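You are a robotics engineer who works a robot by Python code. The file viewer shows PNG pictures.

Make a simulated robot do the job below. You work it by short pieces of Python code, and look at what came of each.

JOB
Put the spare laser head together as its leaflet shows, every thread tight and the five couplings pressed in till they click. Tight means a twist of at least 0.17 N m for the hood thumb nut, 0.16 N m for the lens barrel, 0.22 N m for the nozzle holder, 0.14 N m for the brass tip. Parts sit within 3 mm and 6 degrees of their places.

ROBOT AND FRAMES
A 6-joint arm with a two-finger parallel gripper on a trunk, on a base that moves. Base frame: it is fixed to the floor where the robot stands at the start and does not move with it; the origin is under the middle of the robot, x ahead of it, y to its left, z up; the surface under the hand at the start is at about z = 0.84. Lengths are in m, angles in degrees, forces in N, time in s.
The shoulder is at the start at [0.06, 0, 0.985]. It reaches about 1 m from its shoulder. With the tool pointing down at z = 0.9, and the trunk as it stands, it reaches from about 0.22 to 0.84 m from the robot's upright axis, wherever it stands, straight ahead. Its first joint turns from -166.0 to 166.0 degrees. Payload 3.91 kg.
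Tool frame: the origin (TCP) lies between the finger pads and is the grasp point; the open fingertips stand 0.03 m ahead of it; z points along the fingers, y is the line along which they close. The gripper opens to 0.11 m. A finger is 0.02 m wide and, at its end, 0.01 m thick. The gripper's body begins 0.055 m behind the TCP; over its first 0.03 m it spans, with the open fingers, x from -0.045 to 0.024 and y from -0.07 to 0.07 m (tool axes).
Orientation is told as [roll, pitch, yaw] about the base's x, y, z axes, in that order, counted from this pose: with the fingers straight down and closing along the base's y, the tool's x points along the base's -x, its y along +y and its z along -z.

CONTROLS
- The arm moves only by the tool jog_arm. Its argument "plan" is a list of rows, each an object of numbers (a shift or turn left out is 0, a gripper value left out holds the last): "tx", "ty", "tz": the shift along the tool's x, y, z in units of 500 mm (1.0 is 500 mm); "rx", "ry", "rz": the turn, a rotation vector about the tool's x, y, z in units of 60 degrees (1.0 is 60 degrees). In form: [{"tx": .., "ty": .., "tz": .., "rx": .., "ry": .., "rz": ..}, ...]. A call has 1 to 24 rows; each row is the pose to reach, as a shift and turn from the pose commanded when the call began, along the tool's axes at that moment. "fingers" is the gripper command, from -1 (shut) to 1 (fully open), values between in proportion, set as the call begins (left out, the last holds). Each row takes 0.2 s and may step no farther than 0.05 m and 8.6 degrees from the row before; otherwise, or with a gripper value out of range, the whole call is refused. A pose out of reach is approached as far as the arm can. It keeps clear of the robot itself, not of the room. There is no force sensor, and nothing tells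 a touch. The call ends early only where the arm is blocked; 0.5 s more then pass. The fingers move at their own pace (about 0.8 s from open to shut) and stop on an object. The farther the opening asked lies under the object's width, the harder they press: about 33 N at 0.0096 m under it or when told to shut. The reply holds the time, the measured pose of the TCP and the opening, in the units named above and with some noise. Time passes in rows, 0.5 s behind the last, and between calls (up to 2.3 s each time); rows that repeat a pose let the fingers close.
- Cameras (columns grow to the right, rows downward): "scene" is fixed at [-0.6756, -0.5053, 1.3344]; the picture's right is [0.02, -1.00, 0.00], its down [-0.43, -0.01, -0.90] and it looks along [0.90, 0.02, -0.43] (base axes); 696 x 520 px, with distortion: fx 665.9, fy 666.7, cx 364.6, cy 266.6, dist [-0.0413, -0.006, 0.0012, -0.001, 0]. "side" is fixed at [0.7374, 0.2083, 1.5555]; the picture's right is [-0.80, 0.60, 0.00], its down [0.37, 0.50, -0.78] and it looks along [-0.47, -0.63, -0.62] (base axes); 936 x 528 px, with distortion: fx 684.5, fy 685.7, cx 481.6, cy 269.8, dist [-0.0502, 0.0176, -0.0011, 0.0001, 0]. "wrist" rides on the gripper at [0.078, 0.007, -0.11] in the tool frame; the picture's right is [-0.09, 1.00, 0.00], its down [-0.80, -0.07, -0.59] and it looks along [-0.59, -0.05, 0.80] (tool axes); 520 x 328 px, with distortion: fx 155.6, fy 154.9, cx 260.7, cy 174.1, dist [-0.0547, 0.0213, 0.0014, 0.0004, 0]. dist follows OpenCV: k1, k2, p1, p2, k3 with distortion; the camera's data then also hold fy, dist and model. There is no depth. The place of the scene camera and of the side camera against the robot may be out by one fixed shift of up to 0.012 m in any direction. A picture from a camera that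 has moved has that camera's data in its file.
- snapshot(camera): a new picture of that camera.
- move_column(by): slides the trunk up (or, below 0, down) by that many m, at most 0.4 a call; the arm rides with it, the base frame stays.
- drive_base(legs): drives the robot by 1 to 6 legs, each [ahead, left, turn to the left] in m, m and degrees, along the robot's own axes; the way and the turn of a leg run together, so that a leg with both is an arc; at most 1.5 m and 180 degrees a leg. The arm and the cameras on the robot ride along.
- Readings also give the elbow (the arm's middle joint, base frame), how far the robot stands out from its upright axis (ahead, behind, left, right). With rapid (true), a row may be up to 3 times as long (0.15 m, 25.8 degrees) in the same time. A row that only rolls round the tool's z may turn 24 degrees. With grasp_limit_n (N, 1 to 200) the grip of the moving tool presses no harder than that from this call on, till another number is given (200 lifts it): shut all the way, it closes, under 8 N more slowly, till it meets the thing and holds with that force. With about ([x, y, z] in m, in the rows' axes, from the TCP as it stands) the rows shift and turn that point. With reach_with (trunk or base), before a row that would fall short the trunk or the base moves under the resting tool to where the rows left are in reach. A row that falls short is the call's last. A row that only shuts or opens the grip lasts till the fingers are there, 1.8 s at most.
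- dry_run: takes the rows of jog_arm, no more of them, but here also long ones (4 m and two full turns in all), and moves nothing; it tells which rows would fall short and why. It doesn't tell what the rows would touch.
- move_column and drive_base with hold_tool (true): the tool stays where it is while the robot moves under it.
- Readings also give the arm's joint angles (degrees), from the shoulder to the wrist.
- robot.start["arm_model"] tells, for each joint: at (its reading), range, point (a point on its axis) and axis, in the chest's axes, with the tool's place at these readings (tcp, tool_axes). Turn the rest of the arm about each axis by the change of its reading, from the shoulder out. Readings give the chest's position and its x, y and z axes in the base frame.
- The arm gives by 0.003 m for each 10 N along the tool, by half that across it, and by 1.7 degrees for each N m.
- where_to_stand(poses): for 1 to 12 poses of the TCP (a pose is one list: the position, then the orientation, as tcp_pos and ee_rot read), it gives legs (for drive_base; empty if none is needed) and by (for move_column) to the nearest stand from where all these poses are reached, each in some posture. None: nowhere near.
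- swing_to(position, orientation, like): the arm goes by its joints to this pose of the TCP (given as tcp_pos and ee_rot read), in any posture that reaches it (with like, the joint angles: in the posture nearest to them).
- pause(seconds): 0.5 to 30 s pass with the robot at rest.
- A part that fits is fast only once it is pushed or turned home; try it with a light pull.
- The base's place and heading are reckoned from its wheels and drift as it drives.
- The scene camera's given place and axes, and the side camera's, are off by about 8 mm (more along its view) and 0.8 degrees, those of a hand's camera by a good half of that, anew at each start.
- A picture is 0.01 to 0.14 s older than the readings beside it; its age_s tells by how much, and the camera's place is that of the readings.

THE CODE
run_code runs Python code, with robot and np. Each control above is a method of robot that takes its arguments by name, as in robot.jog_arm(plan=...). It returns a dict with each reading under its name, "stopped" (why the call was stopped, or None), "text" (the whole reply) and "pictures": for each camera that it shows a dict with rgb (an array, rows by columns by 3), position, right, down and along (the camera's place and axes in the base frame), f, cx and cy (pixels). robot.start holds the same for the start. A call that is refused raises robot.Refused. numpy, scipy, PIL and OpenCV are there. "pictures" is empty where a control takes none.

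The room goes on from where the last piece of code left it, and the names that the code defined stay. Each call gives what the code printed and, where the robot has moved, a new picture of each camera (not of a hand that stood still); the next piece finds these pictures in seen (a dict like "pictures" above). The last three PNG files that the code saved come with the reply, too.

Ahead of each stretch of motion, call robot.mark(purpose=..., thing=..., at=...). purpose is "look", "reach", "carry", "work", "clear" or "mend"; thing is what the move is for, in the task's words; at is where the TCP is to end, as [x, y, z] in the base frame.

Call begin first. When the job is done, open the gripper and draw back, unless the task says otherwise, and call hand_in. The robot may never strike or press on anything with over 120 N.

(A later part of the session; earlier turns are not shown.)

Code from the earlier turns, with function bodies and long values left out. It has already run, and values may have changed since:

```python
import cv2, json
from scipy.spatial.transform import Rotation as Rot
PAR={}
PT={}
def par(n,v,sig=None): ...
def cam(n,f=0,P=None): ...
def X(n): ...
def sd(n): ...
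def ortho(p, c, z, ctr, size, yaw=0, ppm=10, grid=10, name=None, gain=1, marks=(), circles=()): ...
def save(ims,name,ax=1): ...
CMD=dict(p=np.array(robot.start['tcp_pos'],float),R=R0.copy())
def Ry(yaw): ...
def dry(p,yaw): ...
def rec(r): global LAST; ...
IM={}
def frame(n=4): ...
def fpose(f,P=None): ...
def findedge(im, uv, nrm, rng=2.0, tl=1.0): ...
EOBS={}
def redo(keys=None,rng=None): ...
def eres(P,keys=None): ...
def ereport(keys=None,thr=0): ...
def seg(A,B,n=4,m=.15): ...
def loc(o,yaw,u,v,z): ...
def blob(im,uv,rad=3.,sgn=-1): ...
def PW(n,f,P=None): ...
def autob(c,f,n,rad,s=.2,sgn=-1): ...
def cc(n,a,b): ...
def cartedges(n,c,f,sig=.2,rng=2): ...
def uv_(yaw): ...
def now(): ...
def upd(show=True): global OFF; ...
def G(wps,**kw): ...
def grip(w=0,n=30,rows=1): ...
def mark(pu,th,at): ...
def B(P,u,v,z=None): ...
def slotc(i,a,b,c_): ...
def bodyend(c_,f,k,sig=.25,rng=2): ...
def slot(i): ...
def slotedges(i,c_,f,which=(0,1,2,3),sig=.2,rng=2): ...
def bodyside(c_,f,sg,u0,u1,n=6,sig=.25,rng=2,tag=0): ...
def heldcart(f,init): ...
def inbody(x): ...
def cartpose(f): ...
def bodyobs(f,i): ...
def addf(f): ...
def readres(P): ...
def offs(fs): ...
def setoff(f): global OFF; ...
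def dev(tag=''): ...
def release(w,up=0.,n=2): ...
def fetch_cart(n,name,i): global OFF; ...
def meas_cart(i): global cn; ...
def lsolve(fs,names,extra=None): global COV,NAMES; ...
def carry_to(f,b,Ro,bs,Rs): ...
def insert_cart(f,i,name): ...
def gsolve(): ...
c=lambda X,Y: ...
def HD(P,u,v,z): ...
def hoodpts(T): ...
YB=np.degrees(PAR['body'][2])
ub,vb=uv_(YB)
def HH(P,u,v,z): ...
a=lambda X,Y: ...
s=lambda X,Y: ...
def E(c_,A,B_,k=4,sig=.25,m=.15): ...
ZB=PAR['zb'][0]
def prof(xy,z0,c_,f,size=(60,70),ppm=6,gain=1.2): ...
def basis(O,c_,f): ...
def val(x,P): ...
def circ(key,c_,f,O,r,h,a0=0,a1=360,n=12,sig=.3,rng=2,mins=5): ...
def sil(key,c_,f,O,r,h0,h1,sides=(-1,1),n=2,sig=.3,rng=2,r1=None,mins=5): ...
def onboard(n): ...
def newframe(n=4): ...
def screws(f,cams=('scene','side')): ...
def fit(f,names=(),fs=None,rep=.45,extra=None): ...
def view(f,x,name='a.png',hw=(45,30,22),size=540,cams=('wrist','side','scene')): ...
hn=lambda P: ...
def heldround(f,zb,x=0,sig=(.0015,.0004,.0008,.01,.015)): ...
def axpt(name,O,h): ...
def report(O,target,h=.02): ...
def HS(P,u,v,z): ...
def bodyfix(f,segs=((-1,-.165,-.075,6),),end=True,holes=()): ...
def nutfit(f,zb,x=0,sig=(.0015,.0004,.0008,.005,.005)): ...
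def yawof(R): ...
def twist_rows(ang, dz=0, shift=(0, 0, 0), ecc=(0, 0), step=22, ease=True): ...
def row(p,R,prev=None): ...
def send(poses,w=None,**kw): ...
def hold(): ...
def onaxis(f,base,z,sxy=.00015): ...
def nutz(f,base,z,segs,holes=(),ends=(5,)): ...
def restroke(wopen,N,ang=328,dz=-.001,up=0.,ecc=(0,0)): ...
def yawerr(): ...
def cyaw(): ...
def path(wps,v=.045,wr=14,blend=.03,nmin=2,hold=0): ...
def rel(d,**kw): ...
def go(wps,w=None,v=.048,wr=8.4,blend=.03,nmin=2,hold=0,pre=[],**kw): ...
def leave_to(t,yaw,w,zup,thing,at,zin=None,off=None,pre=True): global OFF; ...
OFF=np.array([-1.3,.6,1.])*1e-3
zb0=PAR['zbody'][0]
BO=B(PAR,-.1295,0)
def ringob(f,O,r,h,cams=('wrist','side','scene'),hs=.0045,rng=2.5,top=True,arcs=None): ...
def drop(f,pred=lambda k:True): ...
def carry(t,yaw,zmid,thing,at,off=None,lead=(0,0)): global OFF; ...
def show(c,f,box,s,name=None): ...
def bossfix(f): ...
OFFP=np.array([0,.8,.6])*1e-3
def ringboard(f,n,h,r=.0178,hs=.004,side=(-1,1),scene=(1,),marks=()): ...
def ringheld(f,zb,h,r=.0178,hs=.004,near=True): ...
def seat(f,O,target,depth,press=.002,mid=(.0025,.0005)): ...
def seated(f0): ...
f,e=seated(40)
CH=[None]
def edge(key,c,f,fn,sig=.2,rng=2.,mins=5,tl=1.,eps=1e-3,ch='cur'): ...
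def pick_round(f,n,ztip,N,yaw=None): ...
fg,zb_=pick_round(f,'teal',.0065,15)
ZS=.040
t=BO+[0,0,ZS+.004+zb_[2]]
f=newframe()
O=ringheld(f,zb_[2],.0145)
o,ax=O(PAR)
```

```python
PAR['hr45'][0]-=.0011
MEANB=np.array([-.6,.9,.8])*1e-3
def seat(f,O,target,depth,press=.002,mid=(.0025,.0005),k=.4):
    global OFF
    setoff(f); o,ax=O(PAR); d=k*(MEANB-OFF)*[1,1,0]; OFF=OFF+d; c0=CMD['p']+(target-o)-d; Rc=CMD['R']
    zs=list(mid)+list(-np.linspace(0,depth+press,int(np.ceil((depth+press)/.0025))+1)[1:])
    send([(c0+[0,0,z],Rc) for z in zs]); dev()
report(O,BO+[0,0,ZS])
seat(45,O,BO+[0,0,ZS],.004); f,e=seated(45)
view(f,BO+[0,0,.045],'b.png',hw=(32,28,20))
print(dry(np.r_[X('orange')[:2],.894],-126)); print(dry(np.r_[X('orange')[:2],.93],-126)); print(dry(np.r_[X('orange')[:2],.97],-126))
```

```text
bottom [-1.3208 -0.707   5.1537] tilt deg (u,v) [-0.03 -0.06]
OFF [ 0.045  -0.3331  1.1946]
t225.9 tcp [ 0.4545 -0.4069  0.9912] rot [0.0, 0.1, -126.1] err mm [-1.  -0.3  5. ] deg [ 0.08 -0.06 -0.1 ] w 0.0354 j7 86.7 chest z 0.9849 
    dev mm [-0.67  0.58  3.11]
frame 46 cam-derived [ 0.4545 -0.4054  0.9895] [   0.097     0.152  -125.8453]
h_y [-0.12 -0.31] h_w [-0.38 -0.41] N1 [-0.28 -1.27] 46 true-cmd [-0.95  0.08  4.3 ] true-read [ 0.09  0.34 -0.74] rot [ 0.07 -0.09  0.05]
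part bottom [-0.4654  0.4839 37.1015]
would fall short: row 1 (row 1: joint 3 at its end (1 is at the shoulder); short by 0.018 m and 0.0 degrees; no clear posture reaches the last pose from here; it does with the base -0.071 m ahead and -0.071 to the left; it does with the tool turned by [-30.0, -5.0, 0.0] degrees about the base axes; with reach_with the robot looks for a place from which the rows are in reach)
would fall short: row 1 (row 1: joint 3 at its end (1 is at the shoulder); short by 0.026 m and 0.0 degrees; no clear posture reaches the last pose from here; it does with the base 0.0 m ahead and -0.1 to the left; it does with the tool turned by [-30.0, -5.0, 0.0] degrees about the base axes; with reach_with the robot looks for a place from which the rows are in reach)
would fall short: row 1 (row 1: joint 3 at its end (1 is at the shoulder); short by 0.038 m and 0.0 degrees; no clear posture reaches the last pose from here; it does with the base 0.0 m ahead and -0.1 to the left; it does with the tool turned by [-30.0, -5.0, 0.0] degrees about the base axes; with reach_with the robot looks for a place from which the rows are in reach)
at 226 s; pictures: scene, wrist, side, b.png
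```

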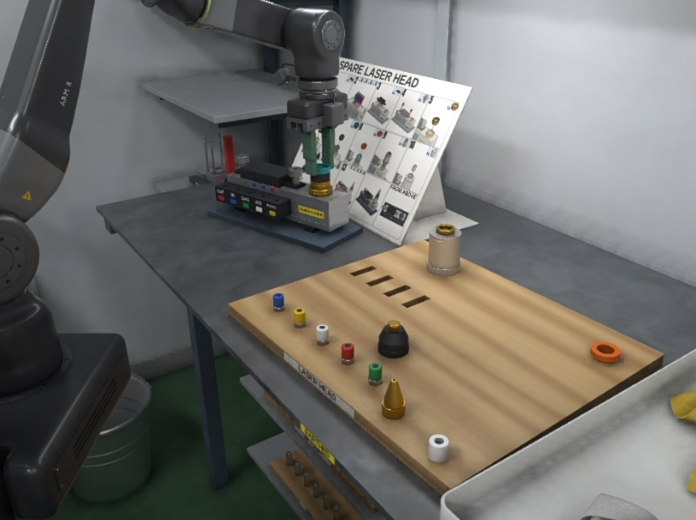

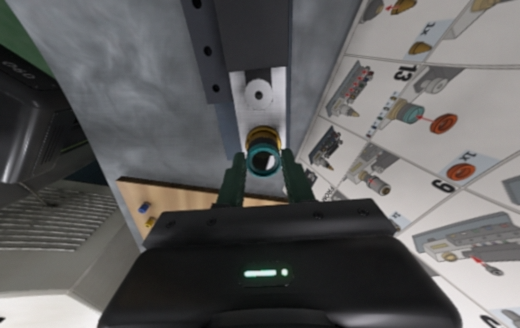

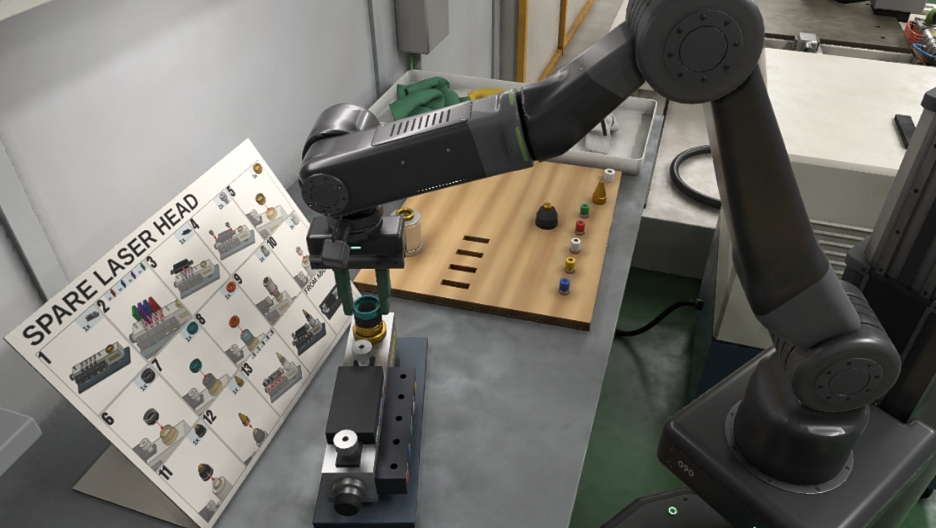

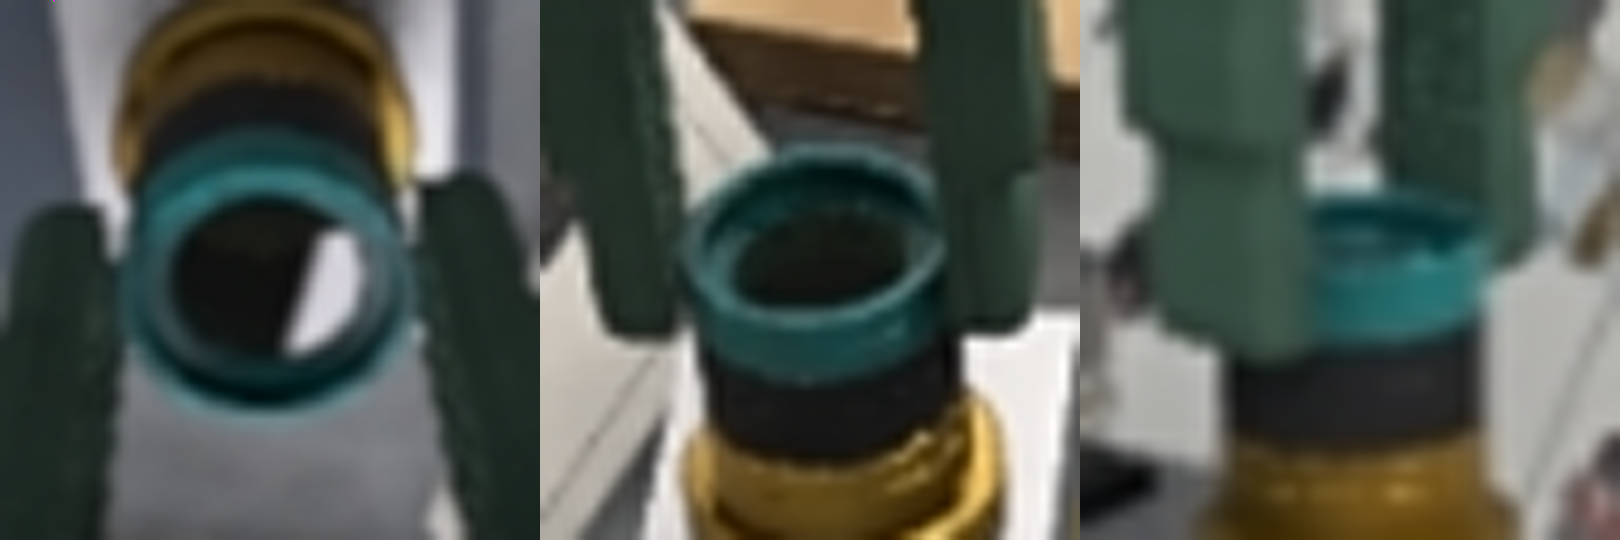

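```python
def Ryt(y,a): return Ry(y)@Rot.from_rotvec([0,-np.radians(a),0]).as_matrix()
def ctilt(): return -np.degrees(np.arcsin(CMD['R'][2,0]))
def cor(): return (cyaw(),ctilt())
def path(wps,v=.045,wr=8.4,blend=.03,nmin=2,hold=0):
    P=[CMD['p']]+[np.array(w[0],float) for w in wps]; Y=[cor()]+[(w[1],0) if np.isscalar(w[1]) else w[1] for w in wps]
    n=len(wps); Ls=[np.linalg.norm(P[i+1]-P[i]) for i in range(n)]
    cl=np.r_[0,np.cumsum(Ls)]+np.arange(n+1)*1e-9; kn=[i for i in range(n+1) if Y[i] is not None]
    A=np.interp(cl,cl[kn],[Y[i][1] for i in kn]); Y=np.interp(cl,cl[kn],[Y[i][0] for i in kn])
    pts=[]; ts=np.linspace(0,n,200*n+1)
    lin=lambda t:(lambda i:P[i]+(P[i+1]-P[i])*(t-i))(min(int(t),n-1))
    for t in ts:
        x=lin(t); k=int(round(t))
        if 0<k<n and min(Ls[k-1],Ls[k])>1e-6:
            b=min(blend,Ls[k-1]*.45,Ls[k]*.45); ta,tb=k-b/Ls[k-1],k+b/Ls[k]
            if ta<t<tb:
                s=.5*(t-ta)/(k-ta) if t<k else .5+.5*(t-k)/(tb-k)
                x=(1-s)**2*lin(ta)+2*s*(1-s)*P[k]+s*s*lin(tb)
        pts.append(x)
    pts=np.array(pts); ys=np.interp(ts,np.arange(n+1),Y); as_=np.interp(ts,np.arange(n+1),A)
    ds=np.maximum(np.linalg.norm(np.diff(pts,axis=0),axis=1)/v,np.hypot(np.diff(ys),np.diff(as_))/wr)+1e-9
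    S=np.r_[0,np.cumsum(ds)]
    N=max(nmin,int(np.ceil(S[-1]))+2 if S[-1]>2 else int(np.ceil(S[-1]*1.3)))
    wt=np.ones(N)
    if N>=5: wt[0]=.45;wt[-1]=.2;wt[-2]=.6;wt[1]=.85
    elif N>=3: wt[-1]=.5
    out=[(np.array([np.interp(s,S,pts[:,k]) for k in range(3)]),Ryt(np.interp(s,S,ys),np.interp(s,S,as_))) for s in np.cumsum(wt)/wt.sum()*S[-1]]
    return out+[out[-1]]*hold
def rel(d,**kw): return go([(CMD['p']+np.array(d),cor())],**kw)
def drypath(ps):
    plan=[];prev=np.zeros(3)
    for p,R in ps[:24]:
        q=row(p,R,prev); prev=np.array([q['rx'],q['ry'],q['rz']])*60; plan.append(q)
    return robot.dry_run(plan=plan)['text']
oo=(-93,13); Ro_=Ryt(*oo); zt=Ro_[:,2]; print(zt)
tg=np.r_[X('orange')[:2],ZB+.0058]-zt*.03
OFF=np.array([0,.5,.5])*1e-3
th=tg-zt*.017
wps=[(CMD['p']+[0,0,.045],cyaw()),(np.array([.22,-.6,1.02]),(-110,10)),(tg-zt*.07,oo),(th-OFF,oo)]
ps=path(wps,.048); txt=drypath(ps+[(tg,Ro_)]); print(len(ps),txt)
if txt.startswith('every'):
    mark('reach','orange retaining ring',tg)
    go(wps,w=.052,pre=hold()); dev()
    f=newframe(); screws(f); CH[0]=(1,-1,0); ringboard(f,'orange',.0116,side=(-1,1),scene=(-1,1)); CH[0]=None
    save([prof(BO,zb0+.03,c_,f,(60,80),8) for c_ in('side','scene')],'b.png'); print(LAST['joint angles'])
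```

```text
[-0.0118 -0.2246 -0.9744]
16 every row is in reach
t230.8 tcp [ 0.0238 -0.7877  0.9109] rot [-0.2, -13.0, -92.9] err mm [ 1.2 -2.5  2.2] deg [0.01 0.19 0.06] w 0.0523 j7 5.7 chest z 0.9855 
    dev mm [ 0.42 -2.63  0.81]
frame 47 cam-derived [ 0.0223 -0.7876  0.909 ] [ -0.1459 -12.934  -92.9168]
   (('wall', 1), 'scene', 47) 2 mean -0.83 rms 0.84
47 true-cmd [ 1.07 -2.27  0.94] true-read [-0.12  0.25 -1.25] rot [0.03 0.23 0.07]
[0.0118] [ 0.0216 -0.7958  0.8694]
[87.5, 68.3, 0.0, 26.6, -1.5, 72.0, 5.7]
at 231 s; pictures: scene, wrist, side, a.png, b.png
```

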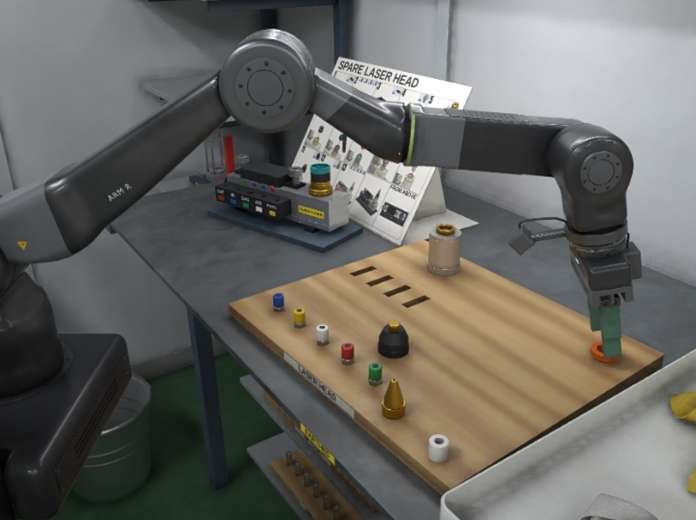

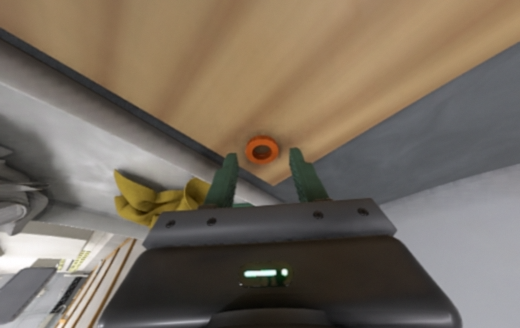

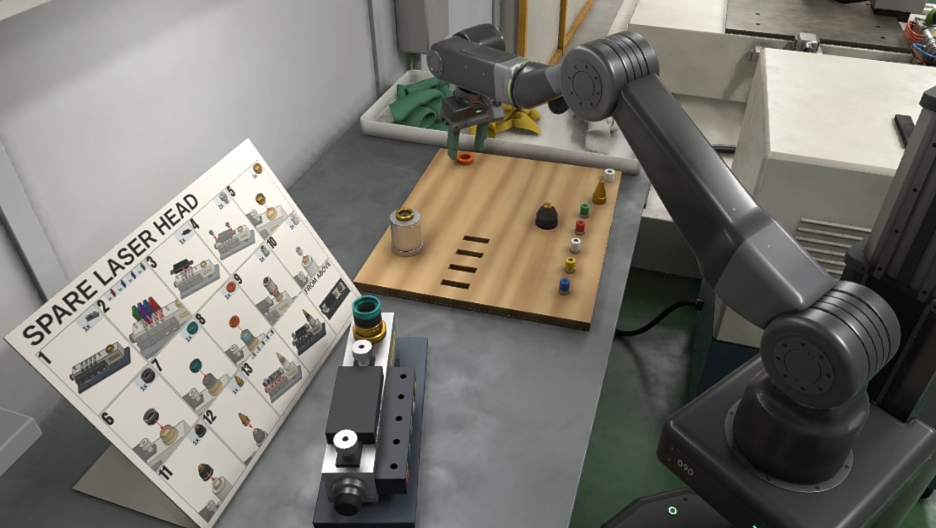

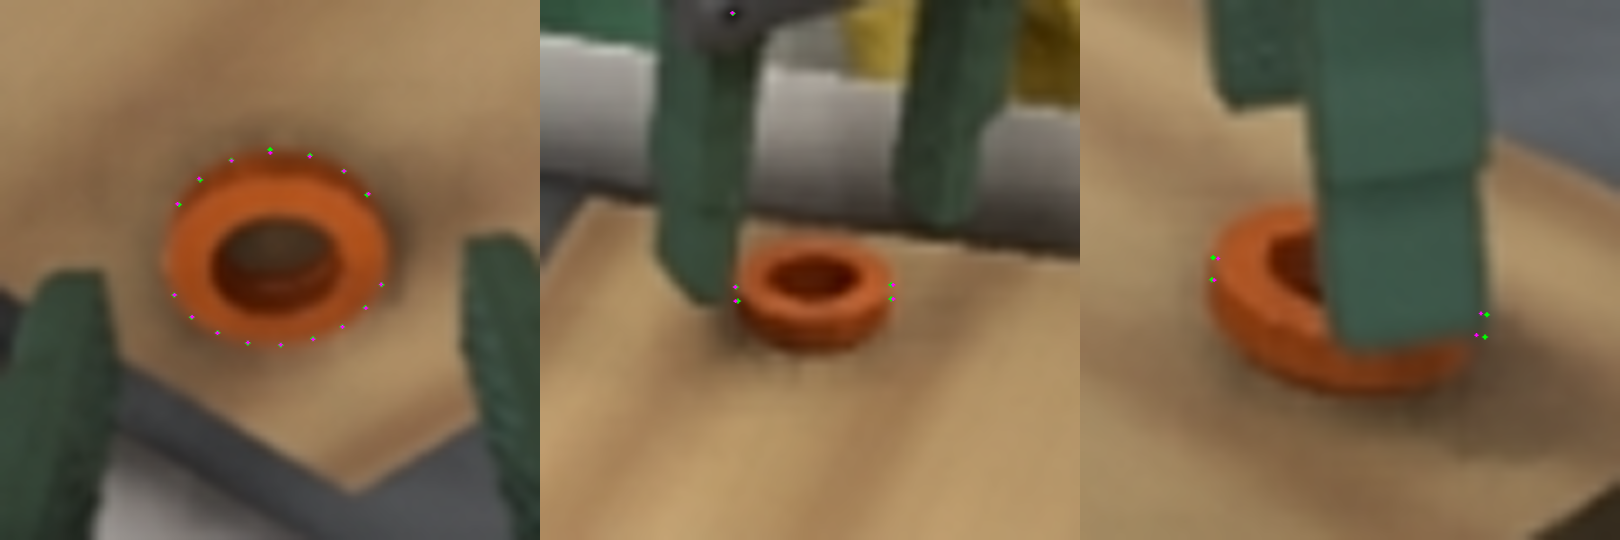

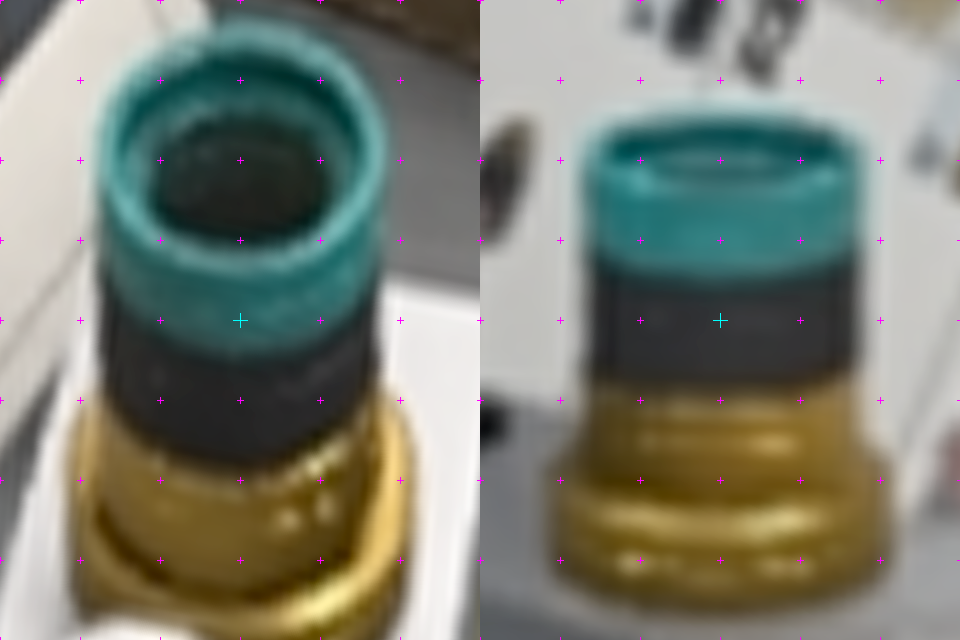

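```python
setoff(47); OFF=OFF*[.7,.7,1]
tg=np.r_[X('orange')[:2],ZB+.0056]-zt*.03
G([(tg,oo)],v=.008); dev(); grip(0,15); dev()
fg=newframe(3); screws(fg); fit(fg); zb_=(fpose(fg)[1].T@(onboard('orange')(PAR)[0]-fpose(fg)[0])); print('grasp',zb_)
ZS=.051; ob_=(-126,13); Rb=Ryt(*ob_)
t=BO+[0,0,ZS+.004]-Rb@(zb_*[1,0,1])
OFF=MEANB.copy(); mark('carry','orange retaining ring',t-[0,0,.008])
go([(CMD['p']-zt*.07,oo),(np.array([.2,-.6,1.02]),None),(np.r_[t[:2]-OFF[:2],1.04],None),(t-OFF,ob_)],blend=.035); dev()
f=newframe(); screws(f)
def heldtilt(f,b,tilt,sig=(.0012,.0004,.0006,.003,.01)):
    n='hr%d'%f; par(n,[b[0],0,b[2],0,np.radians(tilt)],np.array(sig))
    def O(P):
        p,R=fpose(f,P); q=P[n]; return p+R@q[:3],R@cv2.Rodrigues(np.array([q[3],q[4],0.]))[0]@np.array([0,0,-1.])
    return O
O=heldtilt(f,zb_,13); bossfix(f); CH[0]=(1,-1,0); r_=.0178; h=.0118
circ('far','wrist',f,O,r_,h-.0004,140,220,6,.3,2.5); circ('sidefar','side',f,O,r_,h-.0004,135,225,5,.3,2.5); sil('wall','scene',f,O,r_,.006,.01,(1,))
circ('near','wrist',f,O,r_,.0044,-40,40,5,.35,2.5); circ('near','side',f,O,r_,.0044,-40,40,4,.4,2); CH[0]=None
fit(f,['hr%d'%f]); print(PAR['hr%d'%f],sd('hr%d'%f)); view(f,O(PAR)[0]+[0,0,.008],hw=(32,28,20)); report(O,BO+[0,0,ZS])
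o,ax=O(PAR)
save([ortho(IM[f][c_],cam(c_,f),o[2]+h,o,(56,56),YB,8,circles=[(0,0,11),(0,0,17.8)]) for c_ in('wrist','side')]+[prof(BO,zb0+.05,'scene',f,(56,56),8)],'b.png')
```

```text
OFF [ 1.0667 -2.2734  0.9436]
t232.0 tcp [ 0.0203 -0.7875  0.8927] rot [-0.2, -13.0, -92.9] err mm [-0.9 -0.   1.2] deg [0.01 0.19 0.06] w 0.0523 j7 5.5 chest z 0.9855 
    dev mm [-2.49  2.   -0.24]
t233.8 tcp [ 0.0204 -0.788   0.893 ] rot [0.1, -13.1, -93.0] err mm [-0.8 -0.5  1.5] deg [-0.1  -0.09  0.02] w 0.0346 j7 5.5 chest z 0.9855 
    dev mm [-2.25  1.4   0.26]
frame 48 cam-derived [ 0.019  -0.788   0.8923] [  0.2156 -12.9419 -93.0514]
  out side s+1 [ 0.1611 -1.2727]
  out side s-1 [0.6436 0.0549]
48 true-cmd [-0.47 -0.75  0.97] true-read [ 0.35 -0.23 -0.54] rot [-0.02 -0.09  0.01]
grasp [0.0005 0.0012 0.0357]
t238.2 tcp [ 0.4601 -0.4032  1.0069] rot [-0.2, -12.9, -125.9] err mm [ 0.  -1.7 -0.6] deg [0.2  0.1  0.06] w 0.0346 j7 95.9 chest z 0.9847 
    dev mm [-0.33 -1.78 -1.88]
frame 49 cam-derived [ 0.4579 -0.4022  1.0059] [   0.061   -12.9174 -125.9753]
h_y [-1.52 -1.58] h_w [-1.94 -2.45] N1 [-1.33 -1.86]    ('near', 'wrist', 49) 5 mean -0.36 rms 0.65
   ('near', 'side', 49) 4 mean -0.55 rms 0.68
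49 true-cmd [-1.07 -2.29 -1.17] true-read [-1.08 -0.64 -0.56] rot [0.09 0.04 0.05]
[ 0.0013 -0.0002  0.0353 -0.0005  0.2019] [0.0003 0.0002 0.0004 0.003  0.0078]
bottom [-1.9674 -1.2374  2.1898] tilt deg (u,v) [ 1.39 -0.05]
at 238 s; pictures: scene, wrist, side, a.png, b.png
```

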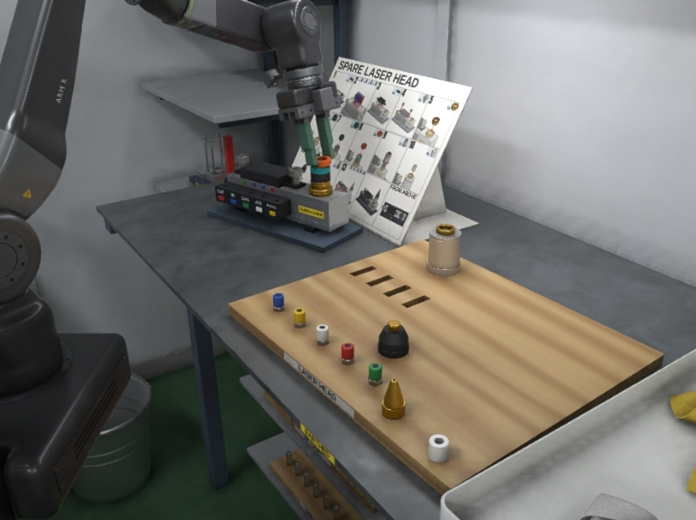

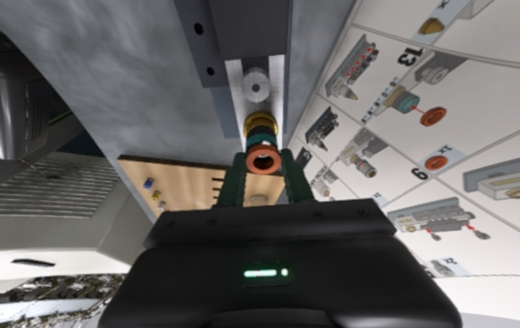

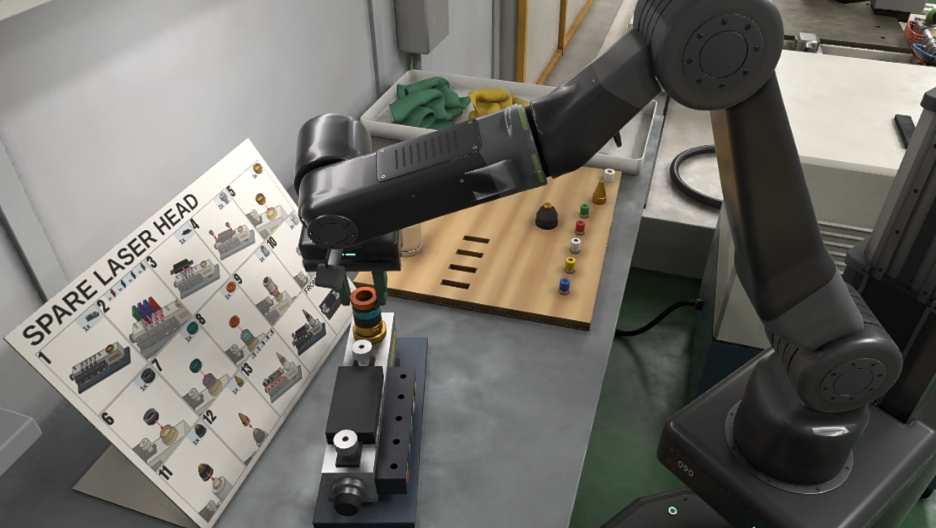

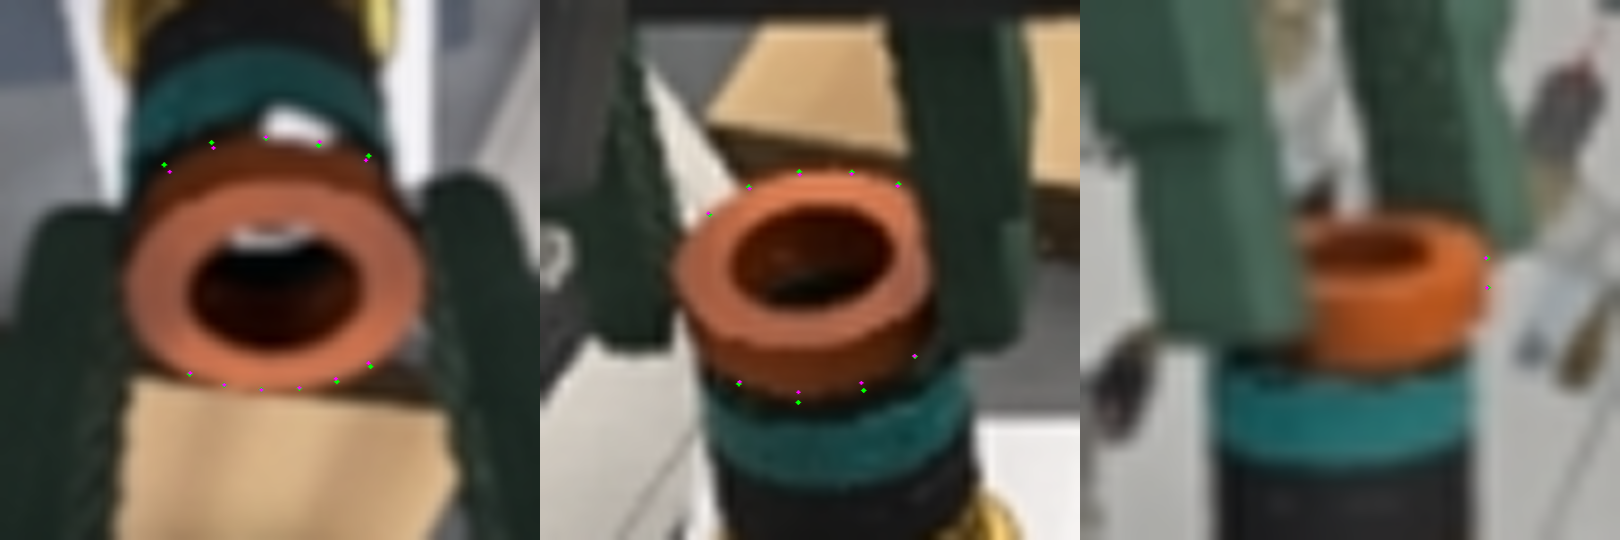

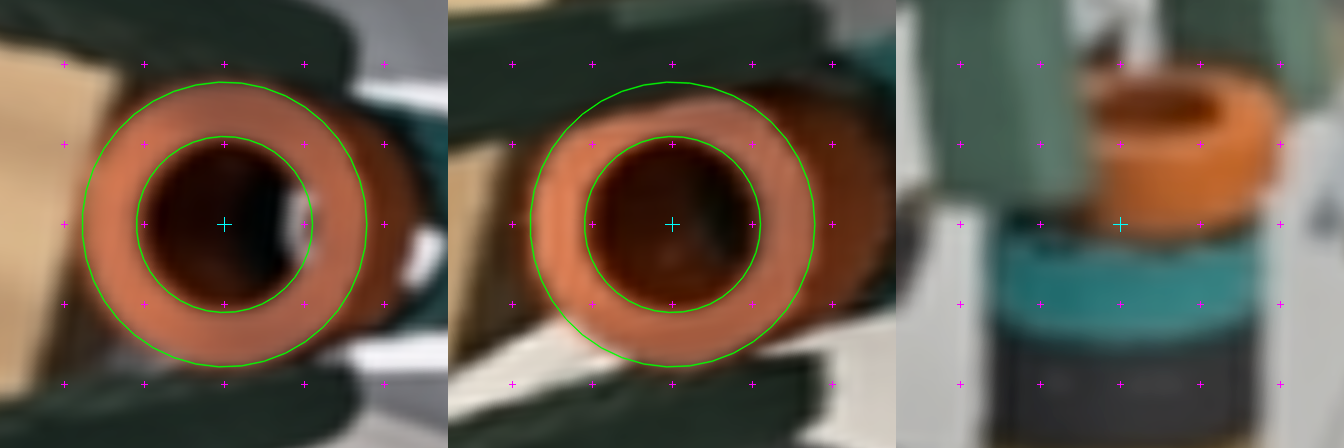

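```python
seat(49,O,BO+[0,0,ZS]-ub*.0002,.004,mid=(.0022,.0015),k=.25); f,e=seated(49)
save([view(f,BO+[0,0,.055],None,hw=(32,28,20))[:448],np.pad(np.concatenate([prof(BO,zb0+.05,c_,f,(56,56),8) for c_ in('side','scene')],1),((0,0),(0,1620-896),(0,0)))],'b.png',0)
```

```text
OFF [-1.0716 -2.2912 -1.1675]
t239.7 tcp [ 0.4585 -0.3997  1.002 ] rot [0.0, -13.0, -125.8] err mm [-1.5  0.5  2.7] deg [-0.   0.   0.2] w 0.0346 j7 96.4 chest z 0.9847 
    dev mm [-0.44  2.31  3.23]
frame 50 cam-derived [ 0.4584 -0.3996  1.0007] [   0.1551  -12.9269 -125.8414]
h_y [-0.44  0.01] h_w [-0.53 -0.21] N1 [-0.61 -0.35] 50 true-cmd [-0.92 -0.26  1.67] true-read [ 0.6  -0.74 -1.01] rot [-0.01 -0.08  0.18]
part bottom [ 0.8135  0.5911 47.8363]
at 240 s; pictures: scene, wrist, side, b.png
```

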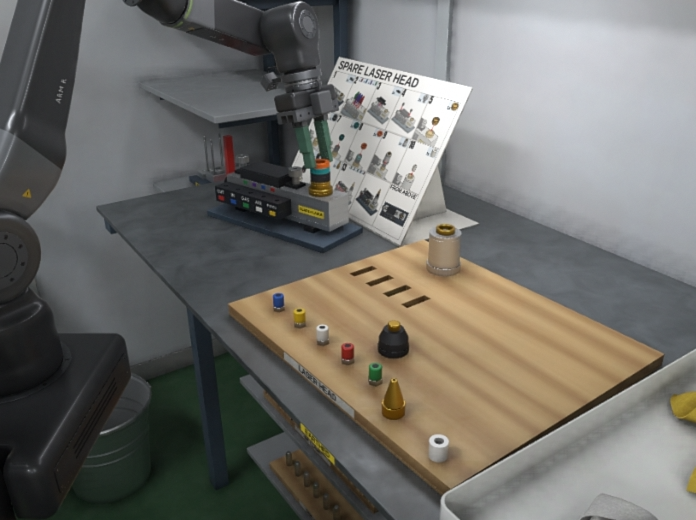

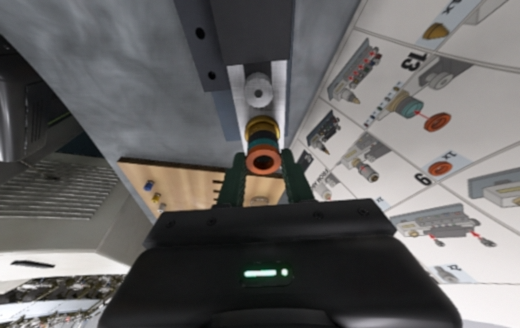

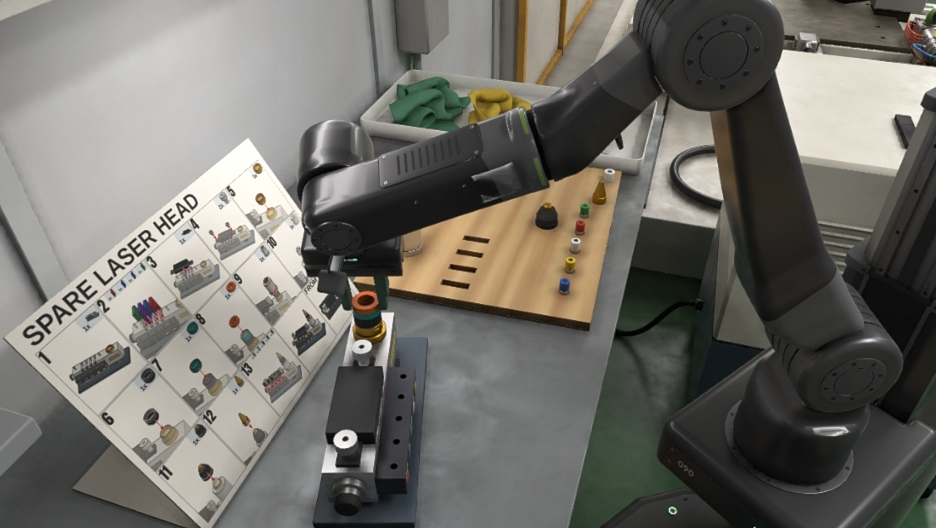

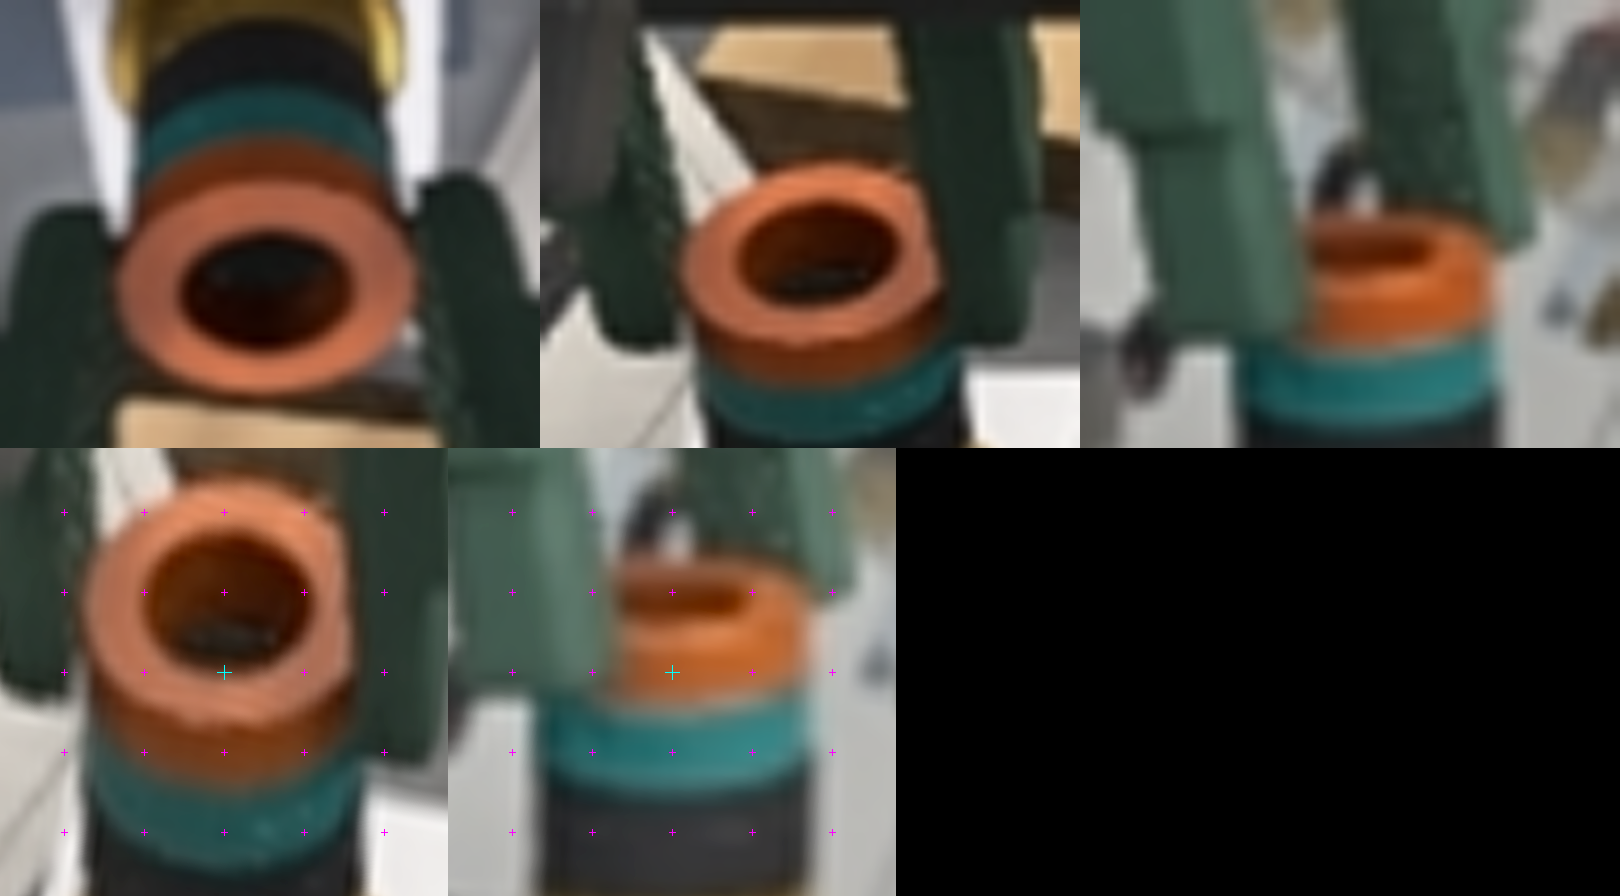

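```python
OFF=OFFP.copy(); t=np.r_[X('barrel')[:2],ZB+.07+.036]
mark('reach','lens barrel',np.r_[t[:2],ZB+.068])
go([(CMD['p']-Rb[:,2]*.05,cor()),(np.r_[t[:2],1.02]-OFF,None),(t-OFF,0)],w=.068,pre=hold()); dev()
f=newframe(); screws(f)
O=onboard('barrel'); par('bar',[.0245,.063,.0145,.07,.027,.01],.001); bq=lambda i:(lambda P:P['bar'][i]); x0=PAR['barrel'][:2].copy()
circ('far','wrist',f,O,bq(0),bq(1),130,230,7,.3,2.5); circ('near','wrist',f,O,bq(0),bq(1),-60,60,7,.3,2.5)
circ('top','scene',f,O,bq(0),bq(1),140,220,3,.4,2); sil('wall','scene',f,O,bq(0),.02,.05,n=3); sil('wall','side',f,O,bq(0),.02,.05,n=3)
fit(f,['bar','barrel'],extra=lambda P:np.r_[(P['barrel'][:2]-x0)/.0005,(P['barrel'][2]-.9276)/.001]); print(PAR['bar'],PAR['barrel']); view(f,X('barrel')-[0,0,.03],hw=(45,40,35))
save([prof(BO,zb0+.035,c_,f,(60,90),7) for c_ in('side','scene')],'b.png')
```

```text
t244.4 tcp [ 0.2707 -0.6139  0.9644] rot [0.1, 0.1, -0.2] err mm [-1.1  1.3  1.4] deg [ 0.1  0.1 -0.2] w 0.0677 j7 -65.1 chest z 0.9847 
    dev mm [-1.91  1.05 -0.  ]
frame 51 cam-derived [ 0.2697 -0.6127  0.9626] [ 0.3054  0.2984 -0.1225]
   (('wall', -1), 'scene', 51) 3 mean 0.27 rms 0.71
   (('wall', 1), 'scene', 51) 2 mean 0.44 rms 0.84
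   (('wall', 1), 'side', 51) 3 mean 0.20 rms 0.46
51 true-cmd [-1.54  1.33  1.16] true-read [-0.43  0.08 -0.23] rot [ 0.18  0.2  -0.12]
[0.0248 0.0628 0.0145 0.07   0.027  0.01  ] [ 0.2725 -0.6143  0.9276]
at 244 s; pictures: scene, wrist, side, a.png, b.png
```

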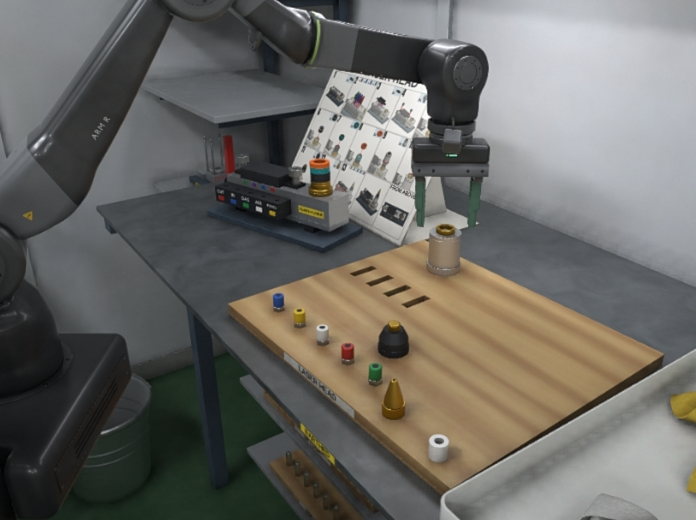

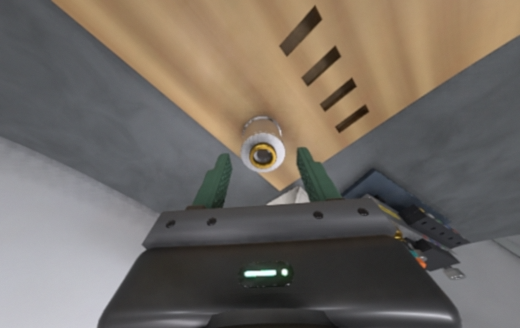

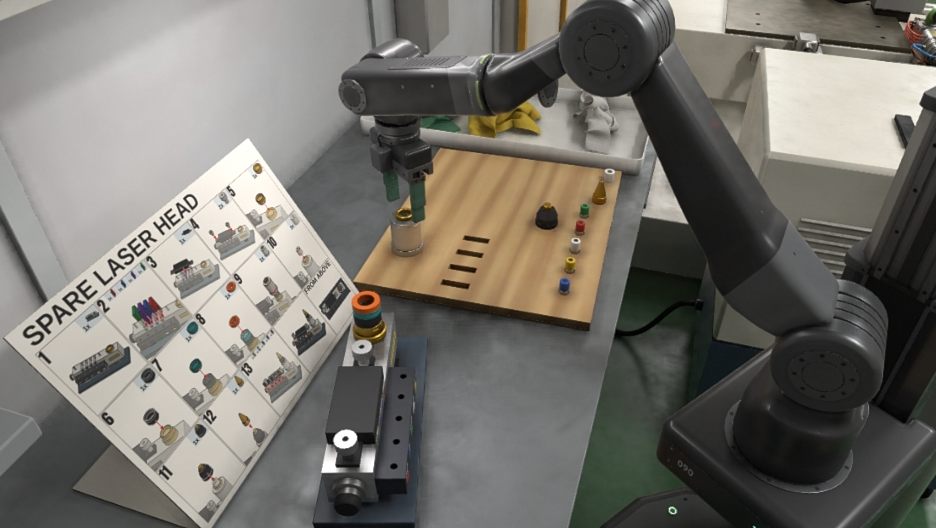

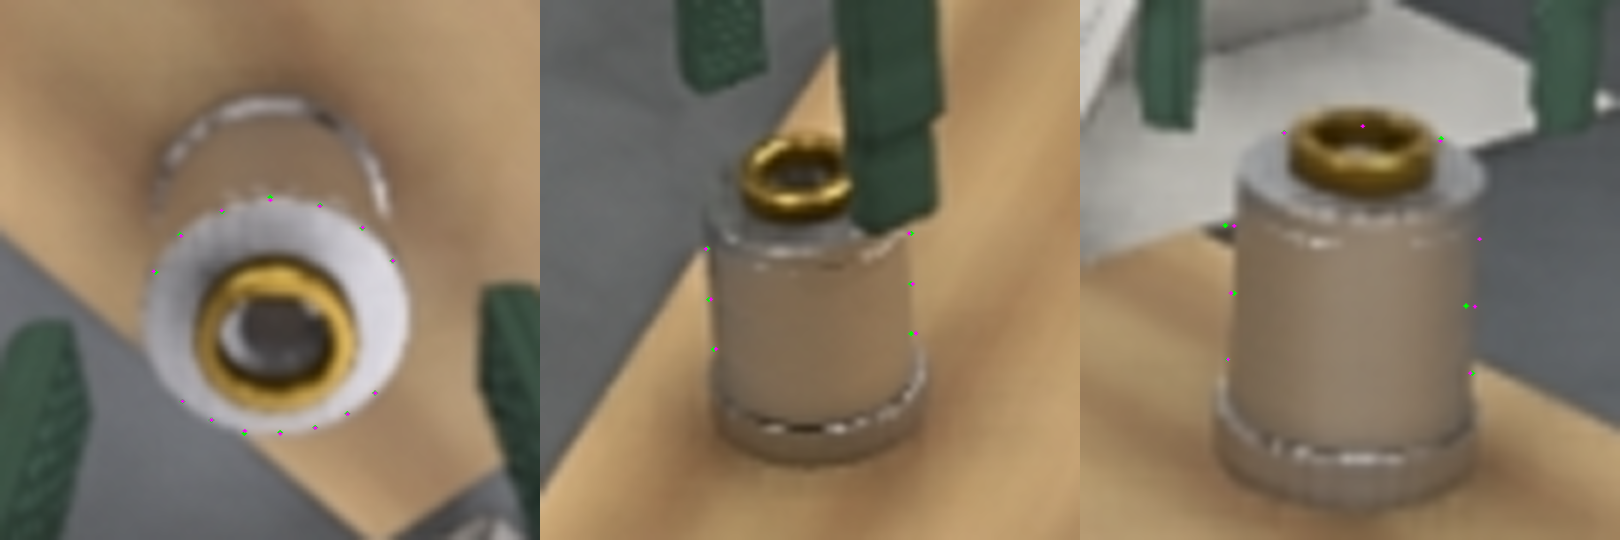

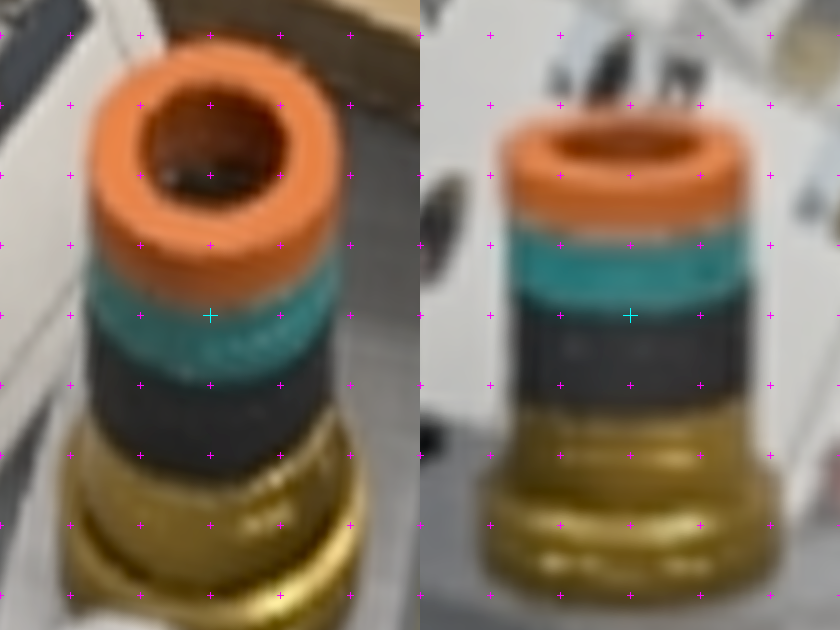

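```python
MEANP=np.array([-.3,.8,.8])*1e-3
def pick_round(f,n,ztip,N,yaw=None,k=.4):
    global OFF
    setoff(f); OFF=OFF+k*(MEANP-OFF)*[1,1,0]; t=np.r_[X(n)[:2],ZB+.03+ztip]; yaw=cyaw() if yaw is None else yaw
    dz=(CMD['p']+OFF-t)[2]
    G([(t+[0,0,dz*.55],yaw),(t,yaw)],v=.011); d=dev()
    grip(0,N); dev()
    fg=newframe(3); screws(fg); fit(fg); zb_=(fpose(fg)[1].T@(onboard(n)(PAR)[0]-fpose(fg)[0])); print('grasp',zb_); return fg,zb_
fg,zb_=pick_round(51,'barrel',.04,20)
t=BO+[0,0,.059+.006+zb_[2]]
OFF=MEANB.copy(); p0=CMD['p'].copy(); mark('carry','lens barrel',BO+[0,0,.005+zb_[2]])
go([(p0+[0,0,.03],None),(np.r_[p0[:2]+[.01,.04],1.075],None),(np.r_[t[:2]-OFF[:2],1.078],None),(t-OFF,125)],blend=.035); dev()
f=newframe()
def barrelfit(f,zb,x=0,sig=(.0015,.0004,.0005,.003,.004),flange=True):
    O=heldround(f,zb,x,sig)
    circ('far','wrist',f,O,.0248,.0628,150,210,5,.3,2.5); circ('near','wrist',f,O,.0248,.0628,-50,50,7,.3,2.5)
    sil('wall','scene',f,O,.0248,.015,.035,n=2,sig=.5); sil('wall','side',f,O,.0248,.015,.035,n=2,sig=.4)
    return O
O=barrelfit(f,zb_[2])
bodyfix(f,((-1,-.165,-.075,6),(-1,.055,.085,3)),False); bodyend('wrist',f,4,rng=2.5)
PT['N2']=('w',lambda P,w:B(P,.07,0,P['zbody'][0]+.0351))
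print(autob('wrist',f,'N1',4,.25),autob('wrist',f,'N2',4,.25))
fit(f,['hr%d'%f]); print(PAR['hr%d'%f],sd('hr%d'%f)); report(O,BO+[0,0,.059]); view(f,O(PAR)[0]+[0,0,.01],hw=(110,45,35));
```

```text
OFF [-1.5425  1.3336  1.1584]
t246.6 tcp [ 0.2728 -0.6149  0.9263] rot [0.1, 0.0, -0.2] err mm [-0.8  0.5 -0.2] deg [ 0.1 -0.  -0.2] w 0.0677 j7 -64.8 chest z 0.9847 
    dev mm [-0.18 -0.71 -1.71]
t248.1 tcp [ 0.2734 -0.6156  0.9259] rot [0.2, 0.2, -0.1] err mm [-0.2 -0.2 -0.6] deg [ 0.2  0.2 -0.1] w 0.0495 j7 -64.8 chest z 0.9847 
    dev mm [ 1.19 -1.22 -2.28]
frame 52 cam-derived [ 0.2746 -0.6154  0.9245] [ 0.3018  0.3466 -0.1053]
52 true-cmd [ 0.51  0.31 -0.85] true-read [ 0.67  0.52 -0.3 ] rot [ 0.2   0.28 -0.08]
grasp [0.0012 0.0006 0.068 ]
t252.7 tcp [ 0.4541 -0.4058  1.0511] rot [0.1, -0.2, 124.8] err mm [-1.6  1.8  0.4] deg [ 0.11  0.2  -0.2 ] w 0.0495 j7 -163.9 chest z 0.9857 
    dev mm [-0.63  1.49 -0.63]
frame 53 cam-derived [ 0.4544 -0.4042  1.0503] [  0.2186  -0.2294 124.7415]
[-1.1   0.05] [-1.16  0.04]
   (('wall', -1), 'side', 53) 1 mean 1.42 rms 1.42
53 true-cmd [-2.23  1.88 -0.22] true-read [-0.65  0.05 -0.67] rot [ 0.1   0.27 -0.22]
[ 0.002  -0.      0.0671  0.0007 -0.0027] [0.0003 0.0002 0.0003 0.0027 0.0032]
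bottom [-0.882   0.3551  5.8808] tilt deg (u,v) [-0.01 -0.41]
at 253 s; pictures: scene, wrist, side, a.png
```

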